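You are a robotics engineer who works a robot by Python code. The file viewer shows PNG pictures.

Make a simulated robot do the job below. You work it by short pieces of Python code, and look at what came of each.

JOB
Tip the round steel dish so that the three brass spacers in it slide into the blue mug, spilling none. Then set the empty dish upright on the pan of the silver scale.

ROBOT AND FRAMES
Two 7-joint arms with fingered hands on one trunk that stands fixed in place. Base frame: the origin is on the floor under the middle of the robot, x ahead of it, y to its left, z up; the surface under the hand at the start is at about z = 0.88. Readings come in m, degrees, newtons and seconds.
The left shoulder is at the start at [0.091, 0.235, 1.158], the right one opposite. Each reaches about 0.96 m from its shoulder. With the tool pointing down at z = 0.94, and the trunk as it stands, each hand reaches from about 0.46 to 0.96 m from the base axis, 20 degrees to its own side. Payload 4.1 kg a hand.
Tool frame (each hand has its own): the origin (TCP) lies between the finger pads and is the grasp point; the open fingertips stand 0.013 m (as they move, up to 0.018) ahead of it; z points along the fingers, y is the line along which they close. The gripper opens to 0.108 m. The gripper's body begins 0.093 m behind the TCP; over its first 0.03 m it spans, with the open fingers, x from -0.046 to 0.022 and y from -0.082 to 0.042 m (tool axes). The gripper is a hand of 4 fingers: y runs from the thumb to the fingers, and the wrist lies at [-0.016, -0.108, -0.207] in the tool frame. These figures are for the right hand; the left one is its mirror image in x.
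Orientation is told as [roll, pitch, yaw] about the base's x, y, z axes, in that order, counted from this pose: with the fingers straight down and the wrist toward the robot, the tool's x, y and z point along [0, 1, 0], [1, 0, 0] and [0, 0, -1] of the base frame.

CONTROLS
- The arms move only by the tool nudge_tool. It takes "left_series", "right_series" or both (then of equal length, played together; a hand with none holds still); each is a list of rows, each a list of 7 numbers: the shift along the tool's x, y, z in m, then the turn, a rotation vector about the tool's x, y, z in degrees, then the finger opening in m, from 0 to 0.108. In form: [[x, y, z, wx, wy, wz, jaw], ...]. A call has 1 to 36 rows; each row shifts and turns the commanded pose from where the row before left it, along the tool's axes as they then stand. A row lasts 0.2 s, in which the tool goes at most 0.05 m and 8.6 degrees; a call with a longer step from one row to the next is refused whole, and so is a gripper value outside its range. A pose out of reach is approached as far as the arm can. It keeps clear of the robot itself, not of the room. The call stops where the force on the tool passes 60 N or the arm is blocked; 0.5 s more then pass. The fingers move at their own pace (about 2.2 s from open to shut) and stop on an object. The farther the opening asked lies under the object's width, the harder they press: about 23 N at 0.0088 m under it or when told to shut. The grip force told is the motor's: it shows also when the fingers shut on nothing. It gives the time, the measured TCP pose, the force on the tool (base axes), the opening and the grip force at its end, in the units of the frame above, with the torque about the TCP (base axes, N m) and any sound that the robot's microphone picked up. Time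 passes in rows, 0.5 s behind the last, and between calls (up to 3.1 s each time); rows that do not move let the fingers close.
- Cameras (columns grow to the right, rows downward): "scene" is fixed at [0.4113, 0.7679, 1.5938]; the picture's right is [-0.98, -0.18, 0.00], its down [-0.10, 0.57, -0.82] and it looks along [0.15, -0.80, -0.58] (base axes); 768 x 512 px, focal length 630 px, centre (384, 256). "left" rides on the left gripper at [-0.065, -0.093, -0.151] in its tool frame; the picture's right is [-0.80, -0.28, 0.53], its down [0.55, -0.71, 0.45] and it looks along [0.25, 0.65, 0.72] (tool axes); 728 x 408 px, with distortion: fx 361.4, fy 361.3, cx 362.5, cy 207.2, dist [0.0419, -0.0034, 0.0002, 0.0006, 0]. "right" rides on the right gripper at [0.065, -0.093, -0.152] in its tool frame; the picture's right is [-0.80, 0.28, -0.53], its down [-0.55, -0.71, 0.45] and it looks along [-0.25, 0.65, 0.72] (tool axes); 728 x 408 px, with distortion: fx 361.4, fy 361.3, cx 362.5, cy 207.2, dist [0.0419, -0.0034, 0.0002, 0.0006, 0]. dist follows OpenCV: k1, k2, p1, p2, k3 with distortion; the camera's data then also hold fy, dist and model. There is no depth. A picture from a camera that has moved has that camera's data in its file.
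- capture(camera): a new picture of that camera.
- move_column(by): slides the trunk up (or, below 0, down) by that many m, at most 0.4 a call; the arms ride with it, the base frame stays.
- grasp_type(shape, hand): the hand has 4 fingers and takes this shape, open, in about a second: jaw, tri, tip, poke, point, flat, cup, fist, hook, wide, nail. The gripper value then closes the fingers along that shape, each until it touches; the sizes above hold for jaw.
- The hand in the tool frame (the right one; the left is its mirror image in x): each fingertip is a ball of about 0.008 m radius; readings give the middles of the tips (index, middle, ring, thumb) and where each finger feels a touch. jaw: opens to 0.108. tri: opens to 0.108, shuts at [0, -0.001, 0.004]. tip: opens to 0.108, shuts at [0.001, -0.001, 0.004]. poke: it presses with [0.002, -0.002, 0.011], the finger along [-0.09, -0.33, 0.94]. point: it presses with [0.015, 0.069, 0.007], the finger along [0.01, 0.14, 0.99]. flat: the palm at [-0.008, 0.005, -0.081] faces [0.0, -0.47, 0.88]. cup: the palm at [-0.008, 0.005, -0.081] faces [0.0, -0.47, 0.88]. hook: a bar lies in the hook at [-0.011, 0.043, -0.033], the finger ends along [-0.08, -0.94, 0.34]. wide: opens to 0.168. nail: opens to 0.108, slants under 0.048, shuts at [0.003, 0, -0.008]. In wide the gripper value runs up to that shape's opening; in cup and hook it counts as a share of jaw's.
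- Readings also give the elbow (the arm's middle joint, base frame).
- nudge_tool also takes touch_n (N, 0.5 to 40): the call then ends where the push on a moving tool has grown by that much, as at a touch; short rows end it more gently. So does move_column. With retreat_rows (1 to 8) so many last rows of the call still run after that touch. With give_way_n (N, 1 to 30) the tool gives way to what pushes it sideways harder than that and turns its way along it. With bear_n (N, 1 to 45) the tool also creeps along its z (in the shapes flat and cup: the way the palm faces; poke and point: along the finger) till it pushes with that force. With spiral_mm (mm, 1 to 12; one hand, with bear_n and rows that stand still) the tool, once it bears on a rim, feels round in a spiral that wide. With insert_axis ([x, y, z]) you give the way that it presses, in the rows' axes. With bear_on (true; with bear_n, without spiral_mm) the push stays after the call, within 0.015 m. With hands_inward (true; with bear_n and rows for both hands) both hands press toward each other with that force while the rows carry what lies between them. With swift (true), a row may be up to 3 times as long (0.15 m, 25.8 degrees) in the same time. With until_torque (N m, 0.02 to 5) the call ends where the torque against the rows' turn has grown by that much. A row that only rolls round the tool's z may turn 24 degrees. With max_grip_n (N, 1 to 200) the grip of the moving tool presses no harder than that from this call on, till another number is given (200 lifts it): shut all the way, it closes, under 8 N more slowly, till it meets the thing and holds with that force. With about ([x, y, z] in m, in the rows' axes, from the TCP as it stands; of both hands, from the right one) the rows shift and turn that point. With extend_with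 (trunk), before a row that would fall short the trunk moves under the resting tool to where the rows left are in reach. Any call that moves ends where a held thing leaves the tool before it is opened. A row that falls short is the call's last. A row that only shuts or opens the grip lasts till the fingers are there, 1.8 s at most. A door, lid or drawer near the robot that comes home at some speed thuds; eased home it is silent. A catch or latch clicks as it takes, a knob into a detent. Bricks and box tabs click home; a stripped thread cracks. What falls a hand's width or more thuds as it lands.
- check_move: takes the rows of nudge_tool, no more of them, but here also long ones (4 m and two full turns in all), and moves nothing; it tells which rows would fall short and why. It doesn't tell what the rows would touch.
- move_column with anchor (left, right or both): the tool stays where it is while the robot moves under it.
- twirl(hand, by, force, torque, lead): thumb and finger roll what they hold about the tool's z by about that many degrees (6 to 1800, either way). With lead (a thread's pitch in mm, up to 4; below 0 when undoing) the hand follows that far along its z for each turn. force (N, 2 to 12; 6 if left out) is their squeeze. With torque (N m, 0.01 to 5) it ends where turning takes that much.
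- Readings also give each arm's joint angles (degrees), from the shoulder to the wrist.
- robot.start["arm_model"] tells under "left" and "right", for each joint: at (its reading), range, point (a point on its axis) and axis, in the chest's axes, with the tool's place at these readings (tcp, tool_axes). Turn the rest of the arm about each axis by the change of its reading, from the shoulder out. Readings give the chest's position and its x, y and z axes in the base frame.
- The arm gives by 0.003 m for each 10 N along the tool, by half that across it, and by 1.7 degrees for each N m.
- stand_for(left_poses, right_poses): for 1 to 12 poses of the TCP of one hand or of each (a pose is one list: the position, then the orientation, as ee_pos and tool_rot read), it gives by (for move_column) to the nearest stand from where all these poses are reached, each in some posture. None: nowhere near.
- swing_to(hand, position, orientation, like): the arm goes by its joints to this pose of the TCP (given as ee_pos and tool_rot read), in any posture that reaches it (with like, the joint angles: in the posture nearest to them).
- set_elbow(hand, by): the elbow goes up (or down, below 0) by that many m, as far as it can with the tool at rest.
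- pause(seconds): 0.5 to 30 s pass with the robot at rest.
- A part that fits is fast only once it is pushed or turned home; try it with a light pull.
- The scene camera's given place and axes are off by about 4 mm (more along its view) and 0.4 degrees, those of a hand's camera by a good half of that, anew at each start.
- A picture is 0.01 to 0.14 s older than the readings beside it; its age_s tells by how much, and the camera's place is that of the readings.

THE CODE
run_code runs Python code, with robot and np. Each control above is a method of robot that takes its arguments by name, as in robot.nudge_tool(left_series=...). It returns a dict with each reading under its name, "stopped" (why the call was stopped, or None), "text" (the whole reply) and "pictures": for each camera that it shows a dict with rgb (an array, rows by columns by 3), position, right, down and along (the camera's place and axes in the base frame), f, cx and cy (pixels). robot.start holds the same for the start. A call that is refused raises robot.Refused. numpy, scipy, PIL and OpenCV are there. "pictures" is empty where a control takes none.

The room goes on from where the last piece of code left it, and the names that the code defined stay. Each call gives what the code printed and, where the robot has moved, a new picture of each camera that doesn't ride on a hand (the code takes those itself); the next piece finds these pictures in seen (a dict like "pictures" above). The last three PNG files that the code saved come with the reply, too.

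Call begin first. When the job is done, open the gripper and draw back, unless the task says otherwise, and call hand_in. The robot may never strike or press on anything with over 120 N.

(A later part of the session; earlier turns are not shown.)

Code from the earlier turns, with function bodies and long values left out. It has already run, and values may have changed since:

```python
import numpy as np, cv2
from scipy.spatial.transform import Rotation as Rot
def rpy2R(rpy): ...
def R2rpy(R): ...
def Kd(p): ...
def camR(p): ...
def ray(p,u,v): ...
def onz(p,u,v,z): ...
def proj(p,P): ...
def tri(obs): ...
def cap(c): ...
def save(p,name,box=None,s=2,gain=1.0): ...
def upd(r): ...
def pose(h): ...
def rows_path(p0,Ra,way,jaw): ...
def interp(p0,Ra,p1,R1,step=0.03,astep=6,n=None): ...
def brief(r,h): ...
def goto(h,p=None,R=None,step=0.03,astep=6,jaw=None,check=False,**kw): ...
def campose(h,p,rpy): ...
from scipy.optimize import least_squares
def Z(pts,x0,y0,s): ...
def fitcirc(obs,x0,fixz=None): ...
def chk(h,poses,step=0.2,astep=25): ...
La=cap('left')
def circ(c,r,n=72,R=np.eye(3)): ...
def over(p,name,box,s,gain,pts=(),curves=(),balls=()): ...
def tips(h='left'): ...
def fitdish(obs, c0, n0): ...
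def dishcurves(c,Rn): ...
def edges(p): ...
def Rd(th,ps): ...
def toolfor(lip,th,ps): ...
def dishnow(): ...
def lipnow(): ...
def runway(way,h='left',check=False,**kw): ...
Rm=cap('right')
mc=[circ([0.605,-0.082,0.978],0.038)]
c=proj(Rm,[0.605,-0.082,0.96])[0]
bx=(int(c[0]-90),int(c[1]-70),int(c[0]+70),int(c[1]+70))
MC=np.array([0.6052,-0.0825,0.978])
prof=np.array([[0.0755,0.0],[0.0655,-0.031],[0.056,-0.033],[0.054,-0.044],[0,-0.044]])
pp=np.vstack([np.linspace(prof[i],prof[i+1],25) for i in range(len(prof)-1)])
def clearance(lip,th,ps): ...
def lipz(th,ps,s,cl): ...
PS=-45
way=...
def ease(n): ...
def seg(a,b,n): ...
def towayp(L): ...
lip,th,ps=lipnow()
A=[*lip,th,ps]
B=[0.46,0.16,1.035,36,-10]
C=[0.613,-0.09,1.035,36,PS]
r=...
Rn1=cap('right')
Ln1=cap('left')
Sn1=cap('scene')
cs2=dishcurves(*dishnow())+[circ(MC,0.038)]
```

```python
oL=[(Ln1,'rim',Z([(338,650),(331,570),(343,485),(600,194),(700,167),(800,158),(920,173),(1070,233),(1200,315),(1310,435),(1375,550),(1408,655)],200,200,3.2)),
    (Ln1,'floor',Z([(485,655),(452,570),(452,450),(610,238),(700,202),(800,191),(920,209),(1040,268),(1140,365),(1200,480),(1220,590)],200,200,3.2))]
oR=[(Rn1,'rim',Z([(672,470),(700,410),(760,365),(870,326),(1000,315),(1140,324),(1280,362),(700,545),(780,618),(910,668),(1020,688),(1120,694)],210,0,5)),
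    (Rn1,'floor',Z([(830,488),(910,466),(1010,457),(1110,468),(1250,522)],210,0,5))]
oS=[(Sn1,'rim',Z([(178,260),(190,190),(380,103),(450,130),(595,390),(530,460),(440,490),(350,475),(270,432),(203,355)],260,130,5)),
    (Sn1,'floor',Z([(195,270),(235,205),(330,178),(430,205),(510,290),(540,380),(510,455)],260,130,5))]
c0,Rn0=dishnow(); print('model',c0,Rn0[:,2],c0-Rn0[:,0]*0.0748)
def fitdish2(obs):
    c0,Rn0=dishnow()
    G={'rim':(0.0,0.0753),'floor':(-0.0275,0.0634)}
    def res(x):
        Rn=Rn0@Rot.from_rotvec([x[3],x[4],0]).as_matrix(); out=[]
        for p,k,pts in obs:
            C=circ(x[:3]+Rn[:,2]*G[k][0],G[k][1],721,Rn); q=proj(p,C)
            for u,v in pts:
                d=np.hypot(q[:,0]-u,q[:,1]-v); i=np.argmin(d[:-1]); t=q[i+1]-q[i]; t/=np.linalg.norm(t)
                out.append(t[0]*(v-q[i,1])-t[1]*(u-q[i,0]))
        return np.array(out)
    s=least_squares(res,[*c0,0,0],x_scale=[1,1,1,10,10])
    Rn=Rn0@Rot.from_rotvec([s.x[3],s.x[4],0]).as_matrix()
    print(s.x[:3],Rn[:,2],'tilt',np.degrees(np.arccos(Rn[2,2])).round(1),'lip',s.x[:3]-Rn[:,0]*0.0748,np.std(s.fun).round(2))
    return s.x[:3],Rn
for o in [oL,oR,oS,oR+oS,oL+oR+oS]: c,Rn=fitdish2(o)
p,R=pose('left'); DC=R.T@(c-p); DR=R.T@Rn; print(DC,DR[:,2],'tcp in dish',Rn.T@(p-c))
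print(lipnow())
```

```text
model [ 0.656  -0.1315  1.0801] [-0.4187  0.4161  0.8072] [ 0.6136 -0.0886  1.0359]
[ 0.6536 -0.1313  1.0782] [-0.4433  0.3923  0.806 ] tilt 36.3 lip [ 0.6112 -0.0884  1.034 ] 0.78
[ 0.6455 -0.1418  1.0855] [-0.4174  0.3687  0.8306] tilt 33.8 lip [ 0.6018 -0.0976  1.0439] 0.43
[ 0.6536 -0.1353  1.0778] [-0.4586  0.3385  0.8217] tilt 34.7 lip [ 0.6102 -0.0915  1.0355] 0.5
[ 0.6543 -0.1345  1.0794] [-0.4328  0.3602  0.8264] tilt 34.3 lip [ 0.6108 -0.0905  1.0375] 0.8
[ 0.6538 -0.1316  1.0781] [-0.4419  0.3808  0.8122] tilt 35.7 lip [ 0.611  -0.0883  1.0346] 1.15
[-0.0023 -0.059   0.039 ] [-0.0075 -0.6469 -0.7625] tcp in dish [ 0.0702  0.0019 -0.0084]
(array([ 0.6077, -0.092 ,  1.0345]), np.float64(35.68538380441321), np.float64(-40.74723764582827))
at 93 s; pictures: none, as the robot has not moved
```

```python
def snap(tag=''):
    global Rq,Lq,Sq
    Rq=cap('right');Lq=cap('left');Sq=cap('scene')
    cs2=dishcurves(*dishnow())+[circ(MC,0.038)]
    over(Rq,'r.png',(230,0,470,200),5,2.2,curves=cs2)
    over(Lq,'l.png',(200,200,660,408),3.2,1.3,curves=cs2)
    over(Sq,'s.png',(270,130,430,330),5,1.6,curves=cs2)
lip,th,ps=lipnow()
c,Rn=dishnow(); A=[*(c-Rn[:,0]*0.0748),th,-43]
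B=[*lipz(40,PS,0.011,0.011),40,PS]
L=seg(A,B,10)+[[*lipz(t,PS,0.011,0.009),t,PS] for t in np.linspace(41,52,12)]
r=runway(towayp(L)); print(lipnow(),r.get('left_touch'))
snap()
```

```text
left stop: None pos [0.6816, -0.1563, 1.1064] rot [-0.5, -11.7, -45.2] F [-0.1, -0.6, -2.9] T [-0.04, -0.09, 0.01] w 0.0038 g 23.3 q [90.2, 28.3, -62.0, 95.2, 62.0, -63.4, 45.0] elb [0.4737, 0.2723, 1.1896]
(array([ 0.6121, -0.0901,  0.9973]), np.float64(52.01060841533861), np.float64(-45.137897300828165)) [[-0.0084, 0.0014, 0.0047], [0.0085, 0.003, 0.0076], None, [-0.001, -0.0009, -0.0003]]
at 98 s; pictures: scene, r.png, l.png, s.png
```

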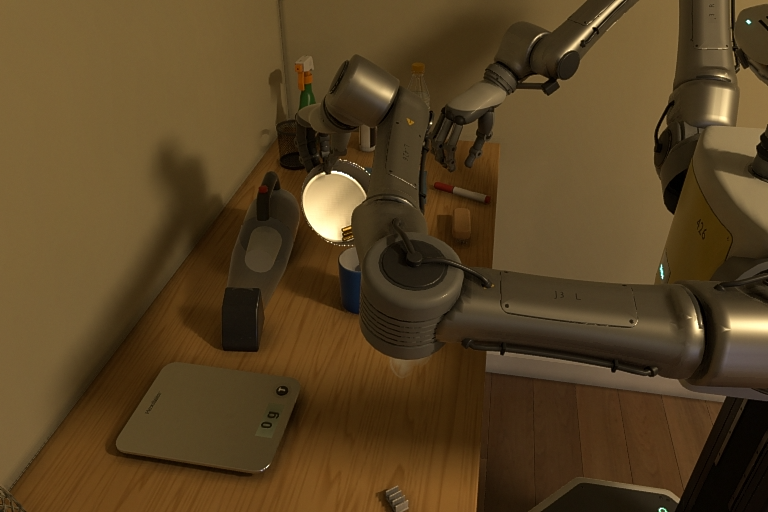

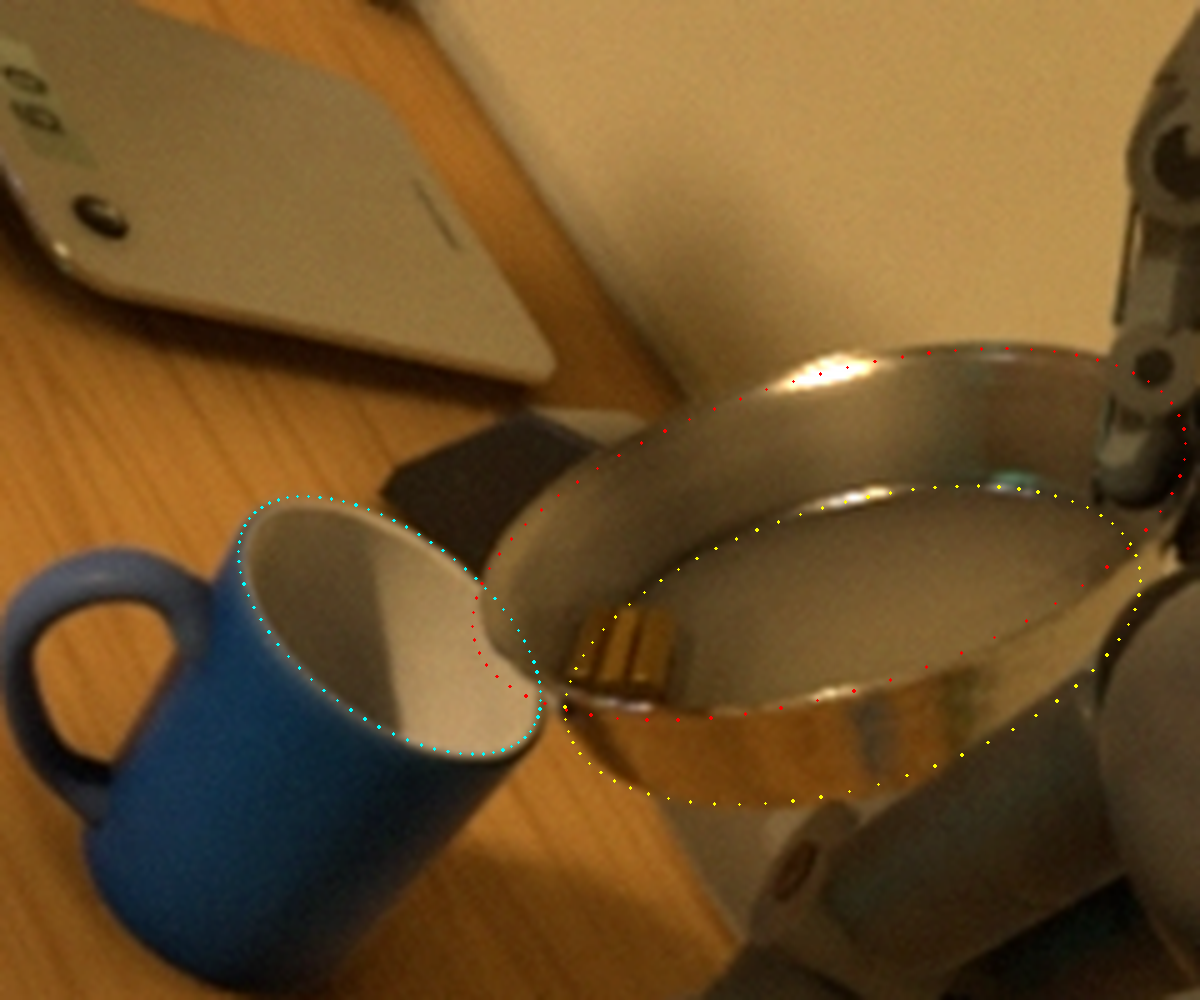

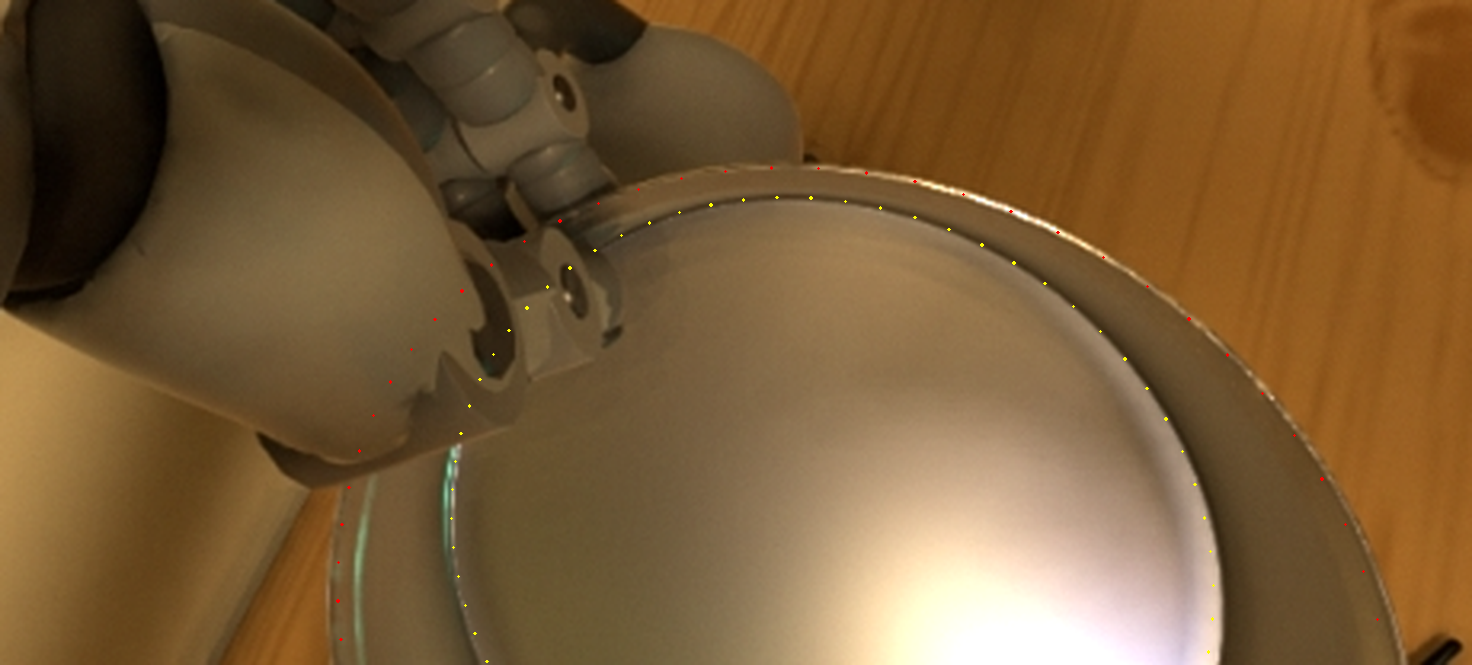

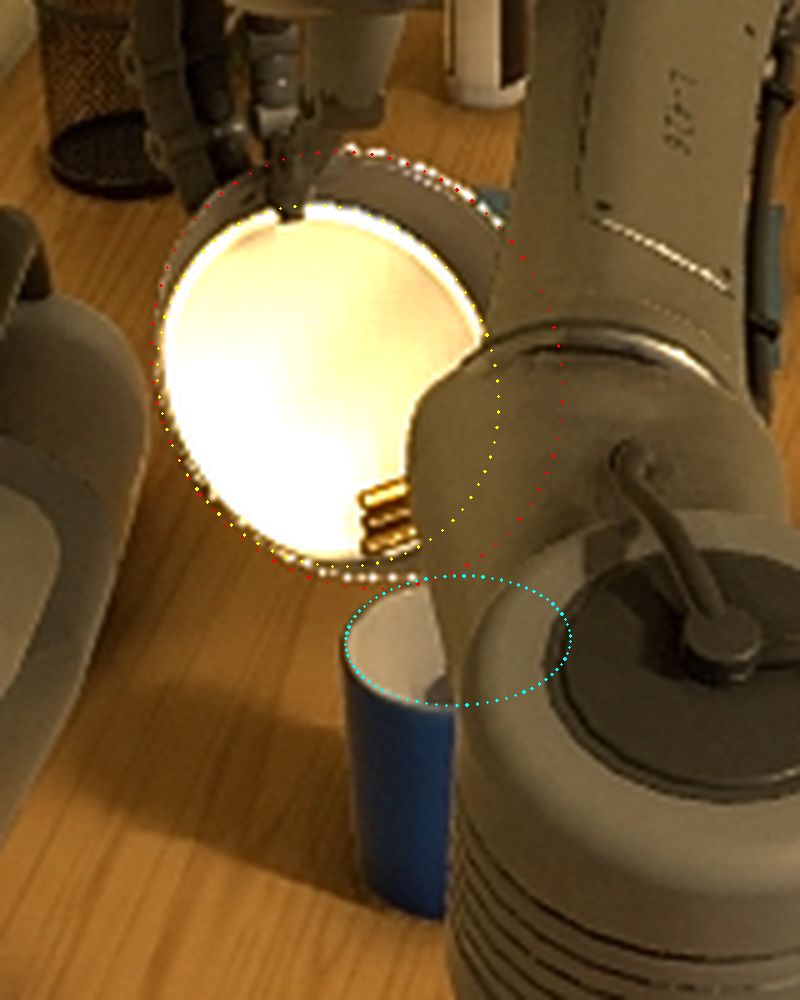

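```python
oL=[(Lq,'rim',Z([(334,650),(328,570),(340,487),(610,192),(700,170),(800,164),(920,180),(1070,240),(1200,328),(1310,448),(1372,555),(1403,655)],200,200,3.2)),
    (Lq,'floor',Z([(482,655),(452,570),(452,450),(610,242),(700,208),(800,198),(920,216),(1040,275),(1140,372),(1200,485),(1224,600)],200,200,3.2))]
oR=[(Rq,'rim',Z([(480,600),(500,540),(560,475),(660,422),(820,365),(980,342),(1100,352),(500,655),(560,690),(640,708),(730,712),(830,692),(980,655),(1080,600)],230,0,5)),
    (Rq,'floor',Z([(680,560),(760,523),(850,497),(950,486),(1040,490)],230,0,5))]
oS=[(Sq,'rim',Z([(162,300),(190,220),(350,149),(430,172),(500,222),(410,578),(340,576),(270,550),(205,492),(168,420)],270,130,5))]
for o in [oL,oR,oR+oS,oL+oR+oS]: c,Rn=fitdish2(o)
u=Rd(0,PS)[:,0]; v=Rd(0,PS)[:,1]
def onplane(p,uv,P0,n):
    o,r=ray(p,*uv); return o+r*((P0-o)@n)/(r@n)
Pf=c-Rn[:,2]*(0.0275-0.005)
for nm,p,uv in [('R far',Rq,Z([(628,613)],230,0,5)[0]),('R near',Rq,Z([(610,684)],230,0,5)[0]),('S far',Sq,Z([(367,522)],270,130,5)[0])]:
    X=onplane(p,uv,Pf,Rn[:,2]); print(nm,X,(X-MC)@u,(X-MC)@v)
X,e=tri([(Rq,*Z([(628,613)],230,0,5)[0]),(Sq,*Z([(367,522)],270,130,5)[0])]); print(X,e,(X-MC)@u,(X-MC)@v)
p,R=pose('left'); print(R.T@(c-p),(R.T@Rn)[:,2],'tcp in dish',Rn.T@(p-c))
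lp=c-Rn[:,0]*0.0748; print('lip',(lp-MC)@u,(lp-MC)@v,lp[2]-MC[2])
```

```text
[ 0.6434 -0.1213  1.0588] [-0.5371  0.5685  0.6232] tilt 51.5 lip [ 0.61   -0.0888  1.0004] 0.61
[ 0.6427 -0.1253  1.0613] [-0.5374  0.5428  0.6454] tilt 49.8 lip [ 0.6082 -0.0916  1.0042] 0.48
[ 0.6445 -0.1236  1.0594] [-0.5416  0.5402  0.644 ] tilt 49.9 lip [ 0.61   -0.09    1.0021] 0.61
[ 0.6437 -0.1221  1.058 ] [-0.5443  0.5495  0.6338] tilt 50.7 lip [ 0.6098 -0.089   1.0002] 1.06
R far [ 0.6438 -0.1032  1.0062] 0.041952150565302694 0.012706156342346956
R near [ 0.6219 -0.1252  1.0065] 0.04202650668896111 -0.018339587330525087
S far [ 0.6413 -0.1056  1.0061] 0.04183364154191001 0.009172086627322157
[ 0.6413 -0.1045  1.0073] [array([-0.4,  0.1]), array([-0.2, -0.2])] 0.04106001541578173 0.0099405294176522
[-0.0024 -0.0597  0.0371] [-0.0058 -0.6289 -0.7775] tcp in dish [ 0.0698  0.002  -0.0088]
lip 0.007810306555987568 -0.0013498503935296551 0.022157739220537653
at 98 s; pictures: none, as the robot has not moved
```

```python
p,R=pose('left'); DC=R.T@(c-p); DR=R.T@Rn
def lp_at(t,s=0.012,cl=0.007,lat=0.002): return [*(lipz(t,PS,s,cl)+lat*v),t,PS]
c,Rn=dishnow(); A=[*(c-Rn[:,0]*0.0748),lipnow()[1],PS]
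L=seg(A,lp_at(53,cl=0.008),4)+[lp_at(t) for t in np.linspace(54,72,19)]
r=runway(towayp(L)); print(lipnow(),r.get('left_touch')); print(r['text'][-300:])
snap()
```

```text
left stop: None pos [0.6539, -0.125, 1.1201] rot [0.5, -33.0, -45.6] F [0.1, 1.1, -4.2] T [-0.01, -0.05, -0.03] w 0.0023 g 23.0 q [76.2, 35.1, -58.6, 113.8, 32.3, -55.9, 57.9] elb [0.4578, 0.3452, 1.1168]
(array([ 0.6151, -0.0888,  0.9853]), np.float64(71.97082990438773), np.float64(-44.8401070860302)) [[-0.0089, 0.0006, 0.0042], [0.0098, 0.002, 0.0046], None, [-0.0017, -0.0019, 0.0007]]
.9, -4.3, 144.1, 123.3, -8.9, 2.2]
right_elbow: [0.082, -0.4981, 1.427]
left joints allow a turn about the tool's z of: [40.0, -120.0]
trunk travel left (down, up): [-0.649, 0.291]
chest position: [0.0038, -0.0005, 1.1402]
chest axes: [[1.0, 0.0, -0.0038], [0.0, 1.0, 0.0011], [0.0038, -0.0011, 1.0]]
at 103 s; pictures: scene, r.png, l.png, s.png
```

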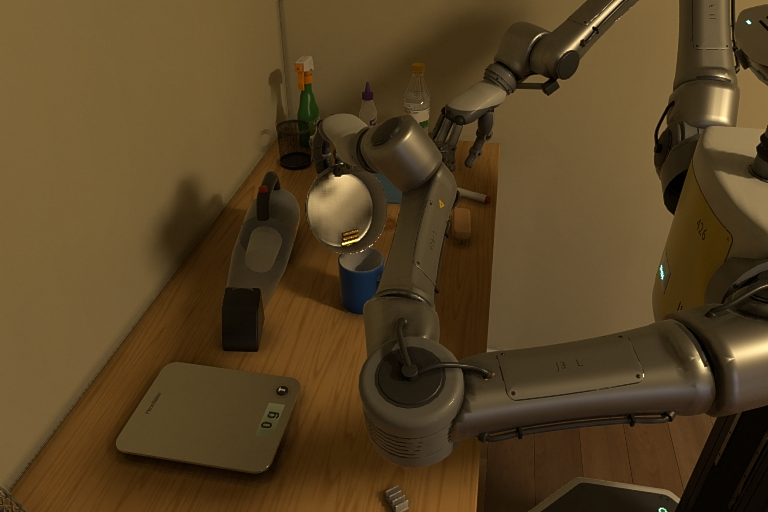

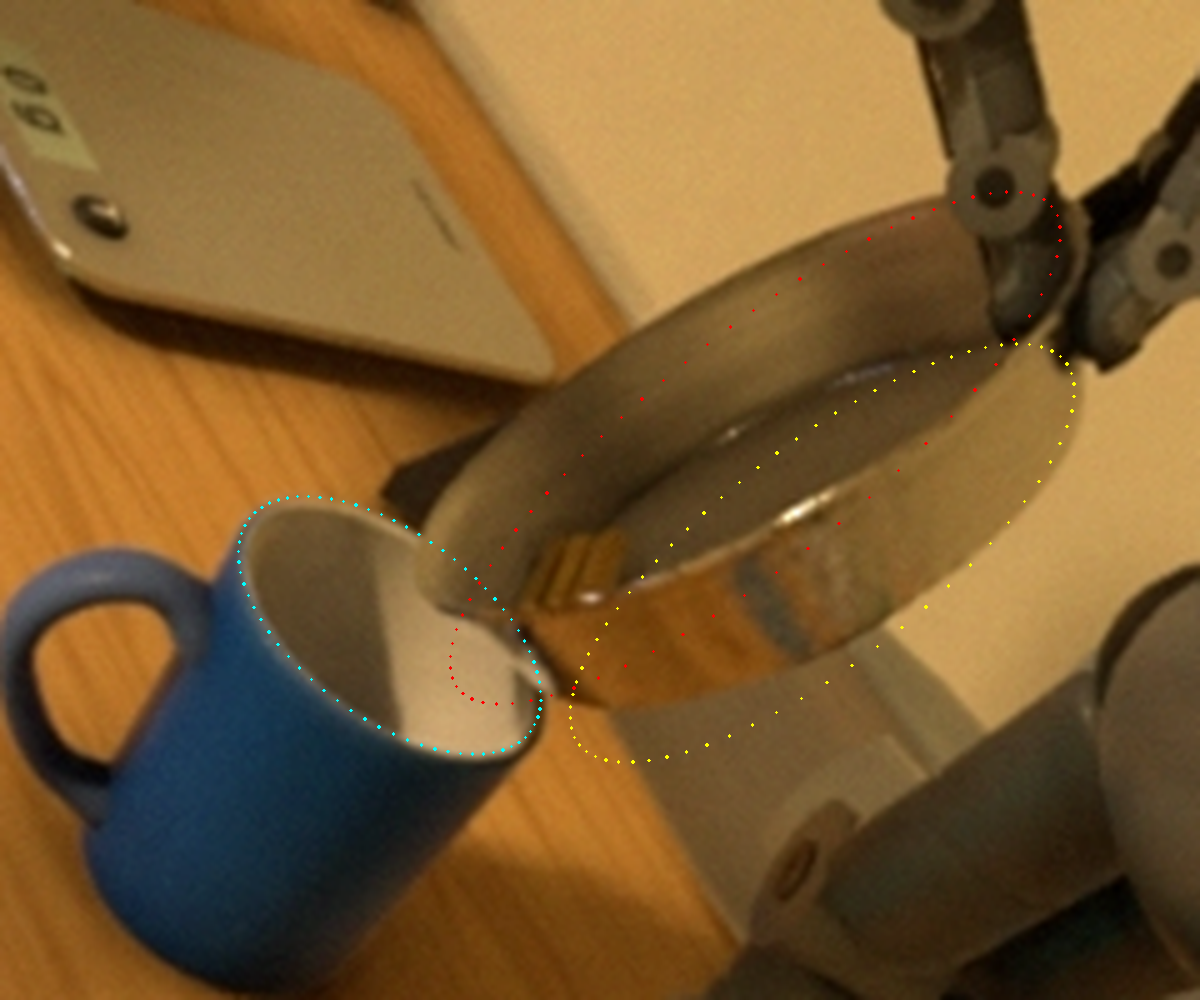

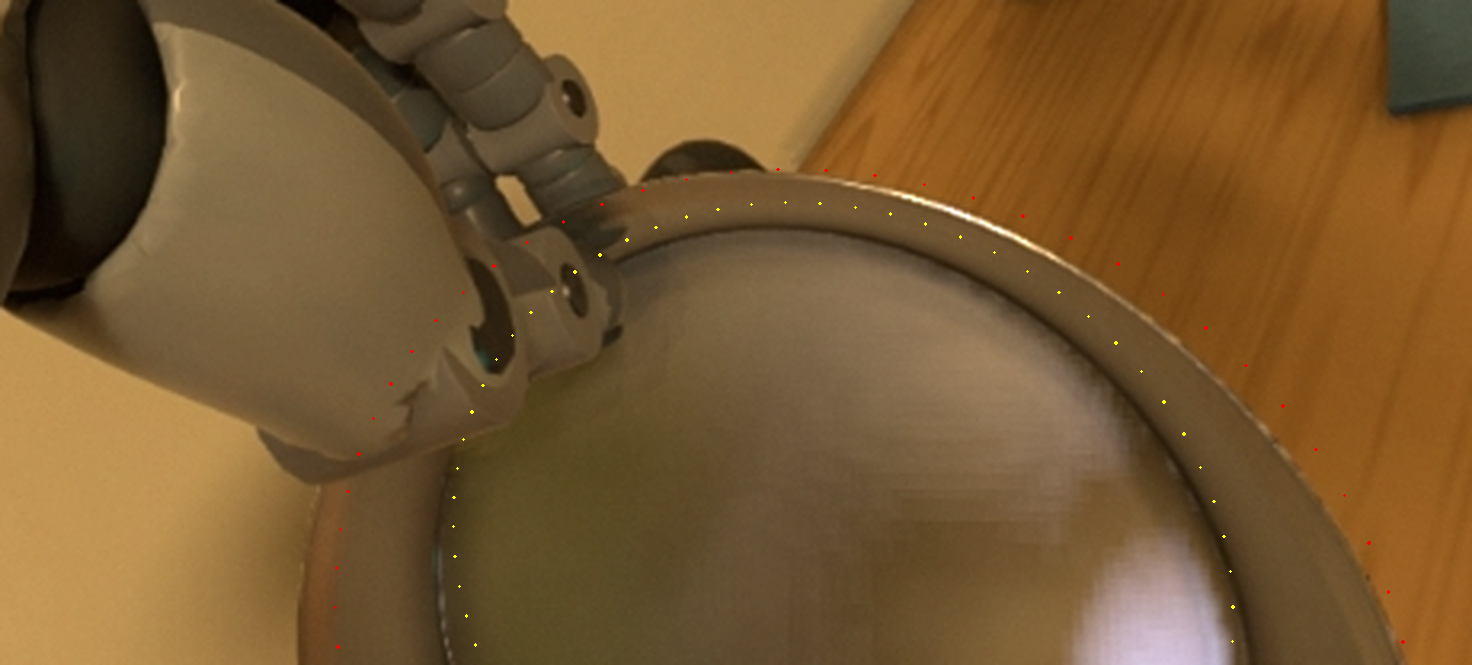

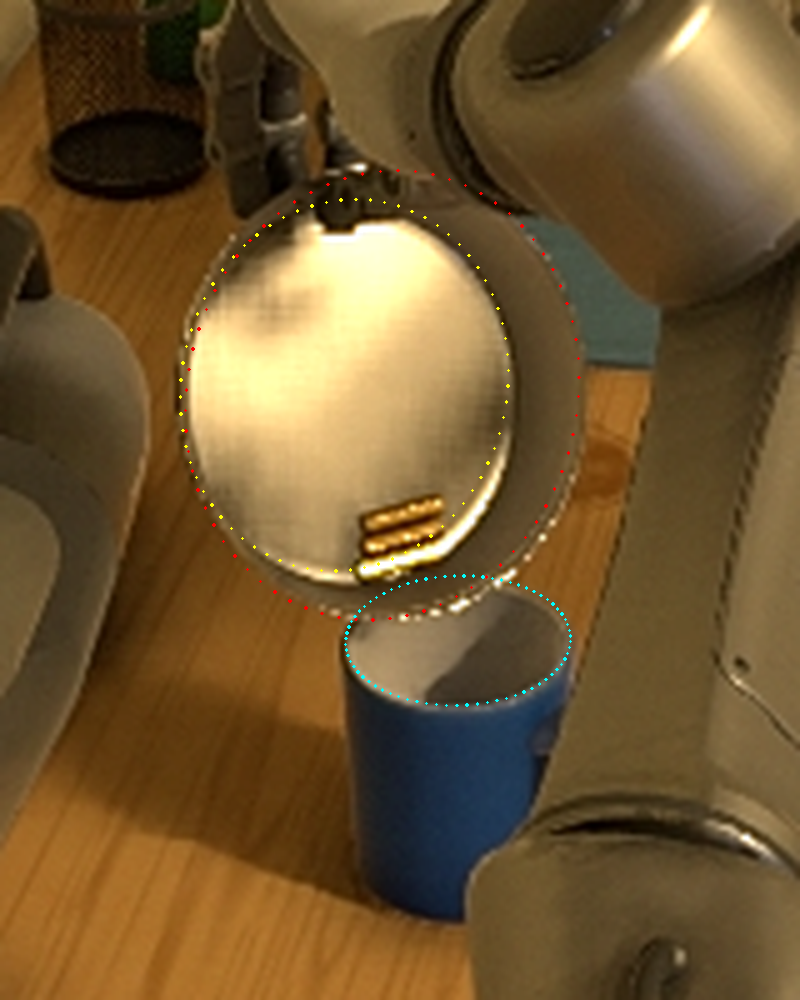

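```python
oL=[(Lq,'rim',Z([(298,640),(304,560),(320,490),(620,187),(700,174),(780,172),(900,192),(1030,245),(1180,342),(1290,455),(1365,570),(1400,655)],200,200,3.2)),
    (Lq,'floor',Z([(450,655),(438,570),(450,460),(630,262),(700,236),(790,228),(920,250),(1040,310),(1140,410),(1210,510),(1245,630)],200,200,3.2))]
oR=[(Rq,'rim',Z([(417,570),(435,515),(500,435),(620,340),(760,260),(880,210),(440,603),(510,615),(590,600),(700,560),(810,505),(930,435),(1020,360),(1080,260)],230,0,5)),
    (Rq,'floor',Z([(640,490),(735,432),(860,375),(950,348)],230,0,5))]
oS=[(Sq,'rim',Z([(178,380),(195,300),(235,235),(540,240),(575,320),(585,400),(573,480),(540,545),(500,582),(450,608),(390,619),(320,610),(255,570),(200,490)],270,130,5))]
for o in [oL,oR,oR+oS,oL+oR+oS]: c,Rn=fitdish2(o)
Pf=c-Rn[:,2]*(0.0275-0.005)
for nm,p,uv in [('S far',Sq,Z([(367,547)],270,130,5)[0]),('S near',Sq,Z([(442,528)],270,130,5)[0])]:
    X=onplane(p,uv,Pf,Rn[:,2]); print(nm,X,(X-MC)@u,(X-MC)@v)
p,R=pose('left'); print(R.T@(c-p),(R.T@Rn)[:,2],'tcp in dish',Rn.T@(p-c))
lp=c-Rn[:,0]*0.0748; print('lip',(lp-MC)@u,(lp-MC)@v,lp[2]-MC[2]); print(Rn)
```

```text
[ 0.6285 -0.0962  1.0619] [-0.6179  0.6495  0.4431] tilt 63.7 lip [ 0.6053 -0.0725  0.9948] 0.86
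[ 0.635  -0.0951  1.0613] [-0.6201  0.6304  0.4669] tilt 62.2 lip [ 0.6105 -0.0702  0.9952] 0.69
[ 0.6298 -0.0984  1.0637] [-0.6187  0.6357  0.4616] tilt 62.5 lip [ 0.6056 -0.0738  0.9974] 0.69
[ 0.6296 -0.0972  1.0616] [-0.6204  0.6363  0.4584] tilt 62.7 lip [ 0.6056 -0.0727  0.9951] 1.16
S far [ 0.6368 -0.0872  1.0084] 0.025682256058780727 0.01902386778745155
S near [ 0.6153 -0.1065  1.0061] 0.024129026159976755 -0.00982710311139084
[ 0.0018 -0.0628  0.029 ] [ 0.0095 -0.4957 -0.8685] tcp in dish [ 0.0689 -0.0021 -0.006 ]
lip -0.0066693714549227 0.007165296222515989 0.017087469062465388
[[ 0.321   0.7156 -0.6204]
 [-0.3273  0.6986  0.6363]
 [ 0.8887 -0.0012  0.4584]]
at 103 s; pictures: none, as the robot has not moved
```

```python
p,R=pose('left'); DC=R.T@(c-p); DR=R.T@Rn
over(Rq,'r.png',(400,10,500,100),10,2.4,curves=dishcurves(c,Rn),balls=tips())
save(Rq,'r2.png',(400,10,500,100),10,2.6)
save(Lq,'l.png',(320,220,440,330),8,2.0)
for t in tips(): print(Rn.T@(t-c))
```

```text
[ 0.0728 -0.0104 -0.0119]
[ 0.0742  0.009  -0.0135]
[ 0.0728  0.0255 -0.0077]
[ 0.0619 -0.0035 -0.0037]
at 103 s; pictures: r.png, r2.png, l.png
```

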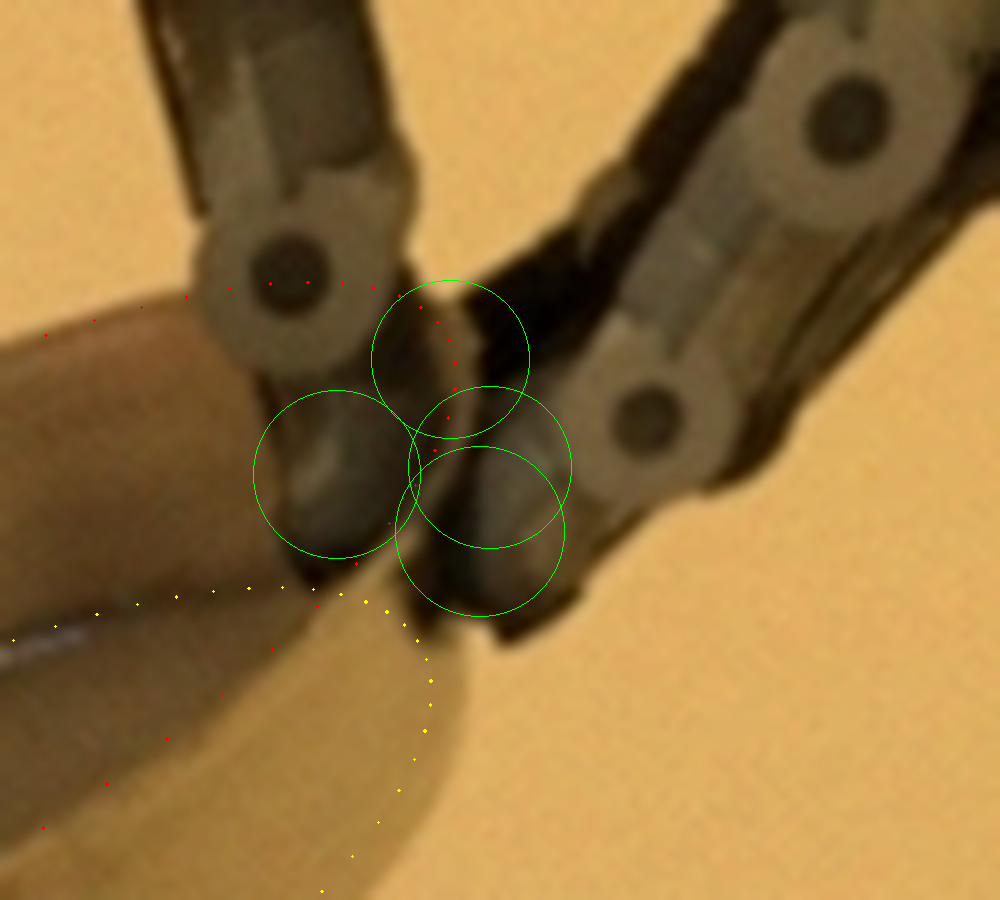

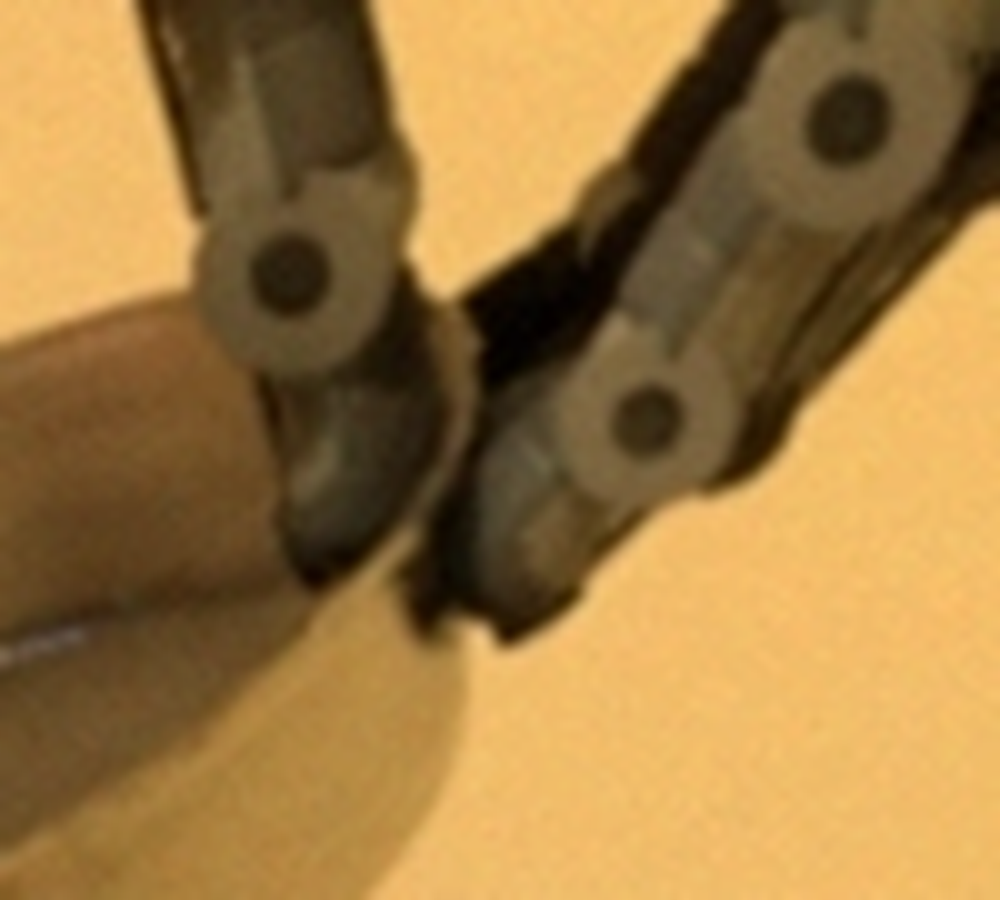

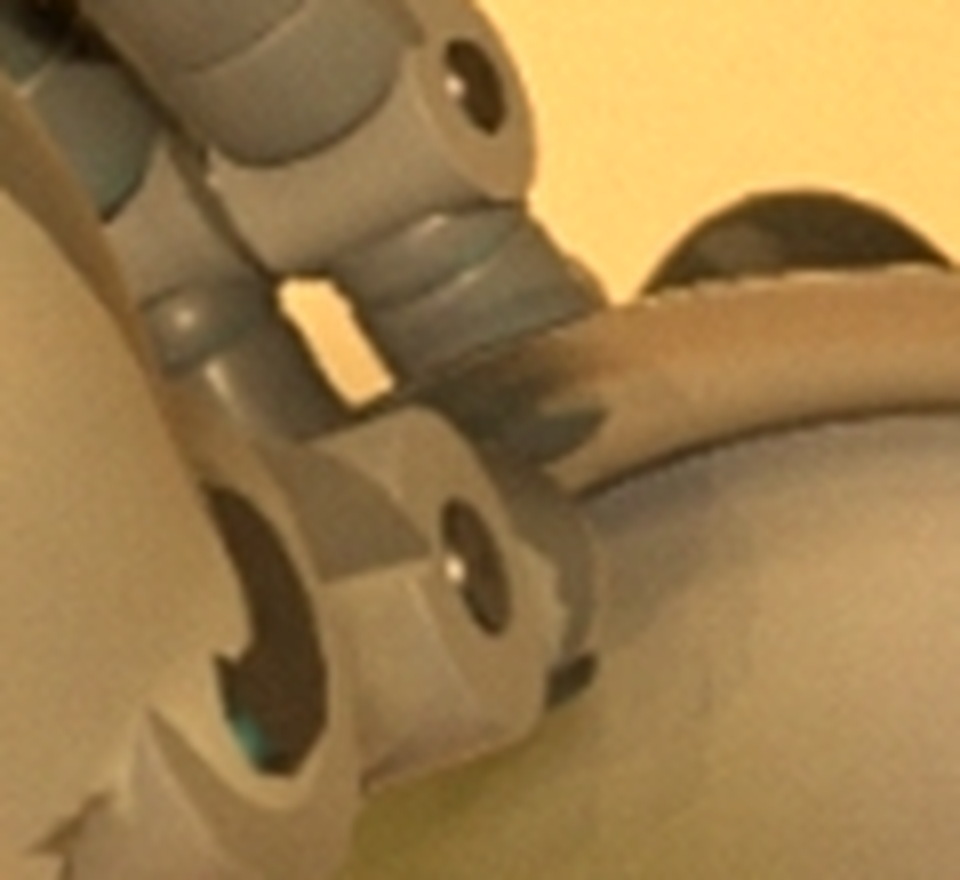

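```python
# re-seat the dish frame so that its x axis is the present up-slope direction
lip,th,ps=lipnow(); Rn=Rd(th,ps); p,R=pose('left'); DR=R.T@Rn
A=[*lip,th,ps]
L=seg(A,lp_at(63,s=0.014,cl=0.008,lat=0.001),8)+[lp_at(t,s=0.014,lat=0.001) for t in np.linspace(64,76,13)]
r=runway(towayp(L)); print(lipnow(),r.get('left_touch'))
snap()
```

```text
left stop: None pos [0.6425, -0.1217, 1.1232] rot [0.7, -46.4, -45.1] F [-0.2, 1.1, -3.0] T [-0.03, -0.02, 0.0] w 0.0021 g 23.0 q [65.5, 32.5, -55.6, 117.4, 11.2, -51.6, 62.0] elb [0.4411, 0.3483, 1.0408]
(array([ 0.6156, -0.0917,  0.9851]), np.float64(76.11398791877427), np.float64(-45.036149803540184)) [[-0.0078, 0.0004, 0.0024], [0.0094, 0.0023, 0.0049], None, [-0.0017, -0.0023, 0.0011]]
at 108 s; pictures: scene, r.png, l.png, s.png
```

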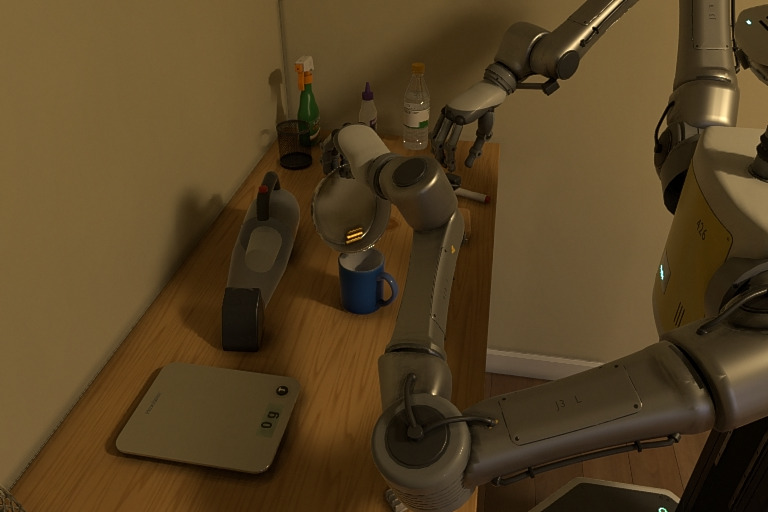

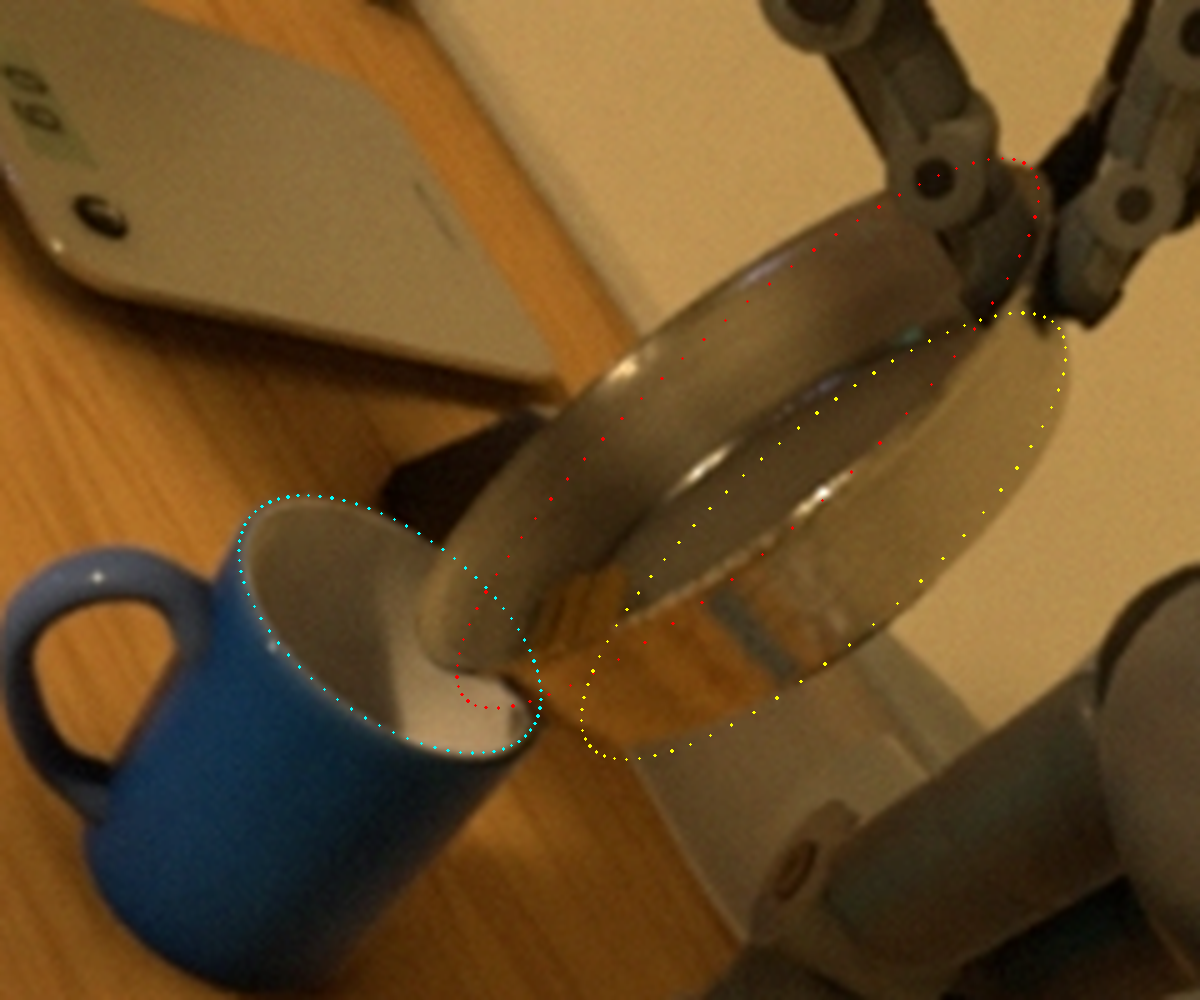

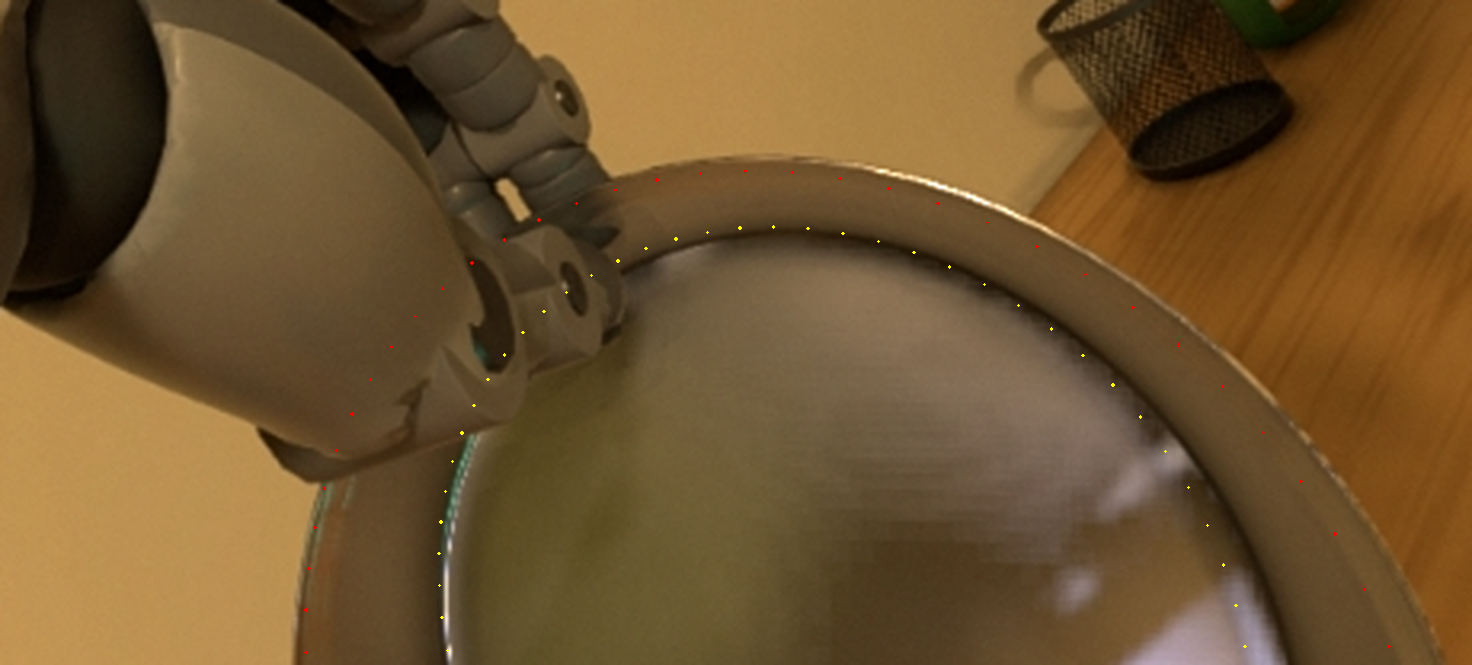

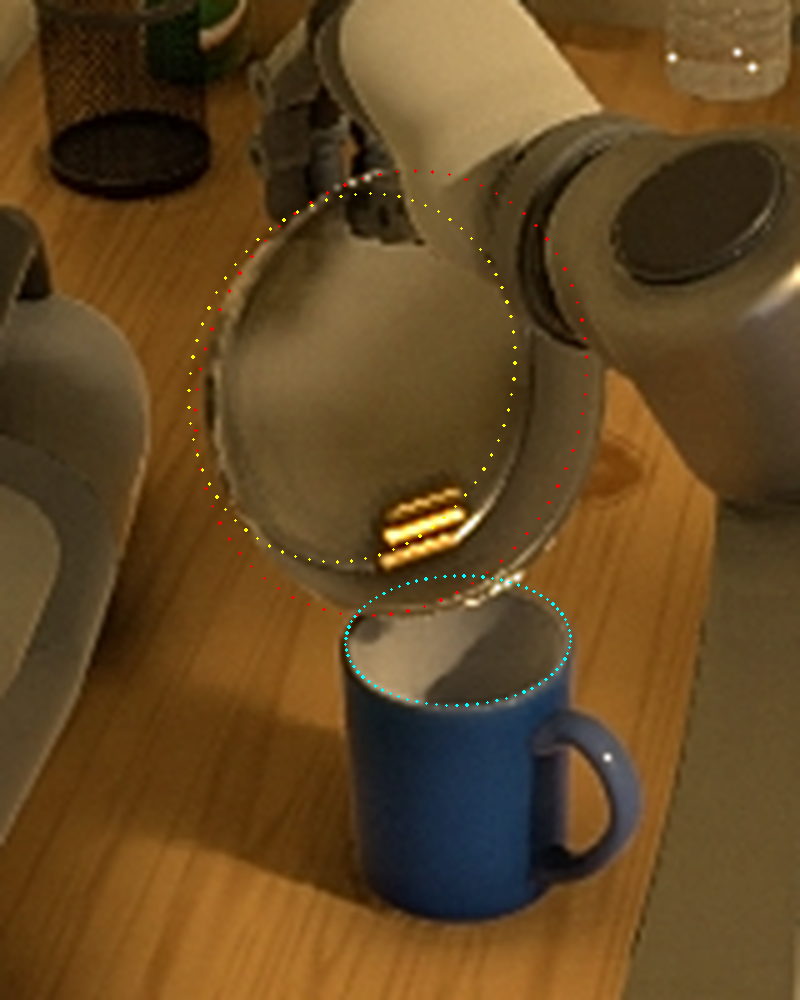

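```python
oL=[(Lq,'rim',Z([(294,640),(302,560),(322,490),(612,178),(700,159),(780,155),(900,173),(1030,217),(1180,314),(1300,430),(1390,550),(1442,655)],200,200,3.2)),
    (Lq,'floor',Z([(447,655),(445,560),(466,450),(630,267),(700,244),(790,233),(920,250),(1040,302),(1140,385),(1225,500),(1282,630)],200,200,3.2))]
oR=[(Rq,'rim',Z([(417,615),(435,555),(500,470),(620,362),(760,260),(880,197),(440,662),(490,670),(590,642),(700,587),(820,495),(930,400),(1010,305),(1052,200)],230,0,5)),
    (Rq,'floor',Z([(620,548),(700,470),(820,385),(910,337)],230,0,5))]
oS=[(Sq,'rim',Z([(208,390),(225,300),(265,240),(604,400),(590,470),(550,545),(510,582),(465,604),(400,614),(330,600),(255,540),(222,480)],270,130,5))]
for o in [oL,oR,oR+oS,oL+oR+oS]: c,Rn=fitdish2(o)
def report(c,Rn):
    p,R=pose('left'); print(R.T@(c-p),(R.T@Rn)[:,2],'tips in dish',[Rn.T@(t-c) for t in tips()])
    lp,th,ps=lipnow(); print('lip',(lp-MC)@u,(lp-MC)@v,lp[2]-MC[2],'tilt',th,'psi',ps,'clear',clearance(lp,th,ps))
def setmodel(c,Rn):
    global DC,DR
    p,R=pose('left'); DC=R.T@(c-p); DR=R.T@Rn
    lip,th,ps=lipnow(); DR=R.T@Rd(th,ps); report(c,Rn)
setmodel(c,Rn)
Pf=c-Rn[:,2]*(0.0275-0.005)
for nm,p,uv in [('S far',Sq,Z([(388,538)],270,130,5)[0]),('S near',Sq,Z([(463,515)],270,130,5)[0])]:
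    X=onplane(p,uv,Pf,Rn[:,2]); print(nm,X,(X-MC)@u,(X-MC)@v)
r=upd(robot.set_elbow(hand='left',by=0.10)); brief(r,'left'); print(r['text'][-200:])
snap()
```

```text
[ 0.6202 -0.1002  1.0609] [-0.6634  0.6708  0.3316] tilt 70.6 lip [ 0.6029 -0.0825  0.9903] 0.72
[ 0.6245 -0.1013  1.0598] [-0.6708  0.6549  0.348 ] tilt 69.6 lip [ 0.6062 -0.0828  0.9897] 0.63
[ 0.6221 -0.103   1.0613] [-0.6691  0.6575  0.3465] tilt 69.7 lip [ 0.6039 -0.0845  0.9911] 0.59
[ 0.622  -0.1022  1.0604] [-0.674   0.6558  0.3401] tilt 70.1 lip [ 0.6041 -0.0841  0.9901] 1.03
[-0.001  -0.065   0.0228] [-0.0034 -0.4021 -0.9156] tips in dish [array([ 0.0731, -0.0071, -0.0105]), array([ 0.0734,  0.0111, -0.0114]), array([ 0.0711,  0.0274, -0.0061]), array([ 0.0615, -0.0006, -0.0037])]
lip 0.00036052368988156997 -0.0023966953596352074 0.012082031124959869 tilt 70.11633000366413 psi -44.2127970397479 clear 0.011183363428750117
S far [ 0.6321 -0.0977  1.0058] 0.02981381190147373 0.008254588870469901
S near [ 0.6107 -0.1189  1.004 ] 0.029599980624133364 -0.021855591224743006
left stop: None pos [0.6433, -0.1223, 1.1222] rot [0.5, -46.4, -44.9] F [-0.3, 0.1, -3.1] T [0.05, -0.03, -0.01] w 0.002 g 22.8 q [78.4, 41.8, -73.1, 116.1, 2.9, -44.9, 85.9] elb [0.4431, 0.3804, 1.1362]
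ight_elbow: [0.0825, -0.4961, 1.4276]
trunk travel left (down, up): [-0.649, 0.291]
chest position: [0.0046, -0.0007, 1.141]
chest axes: [[1.0, 0.0, -0.0037], [0.0, 1.0, 0.001], [0.0037, -0.001, 1.0]]
at 109 s; pictures: scene, r.png, l.png, s.png
```

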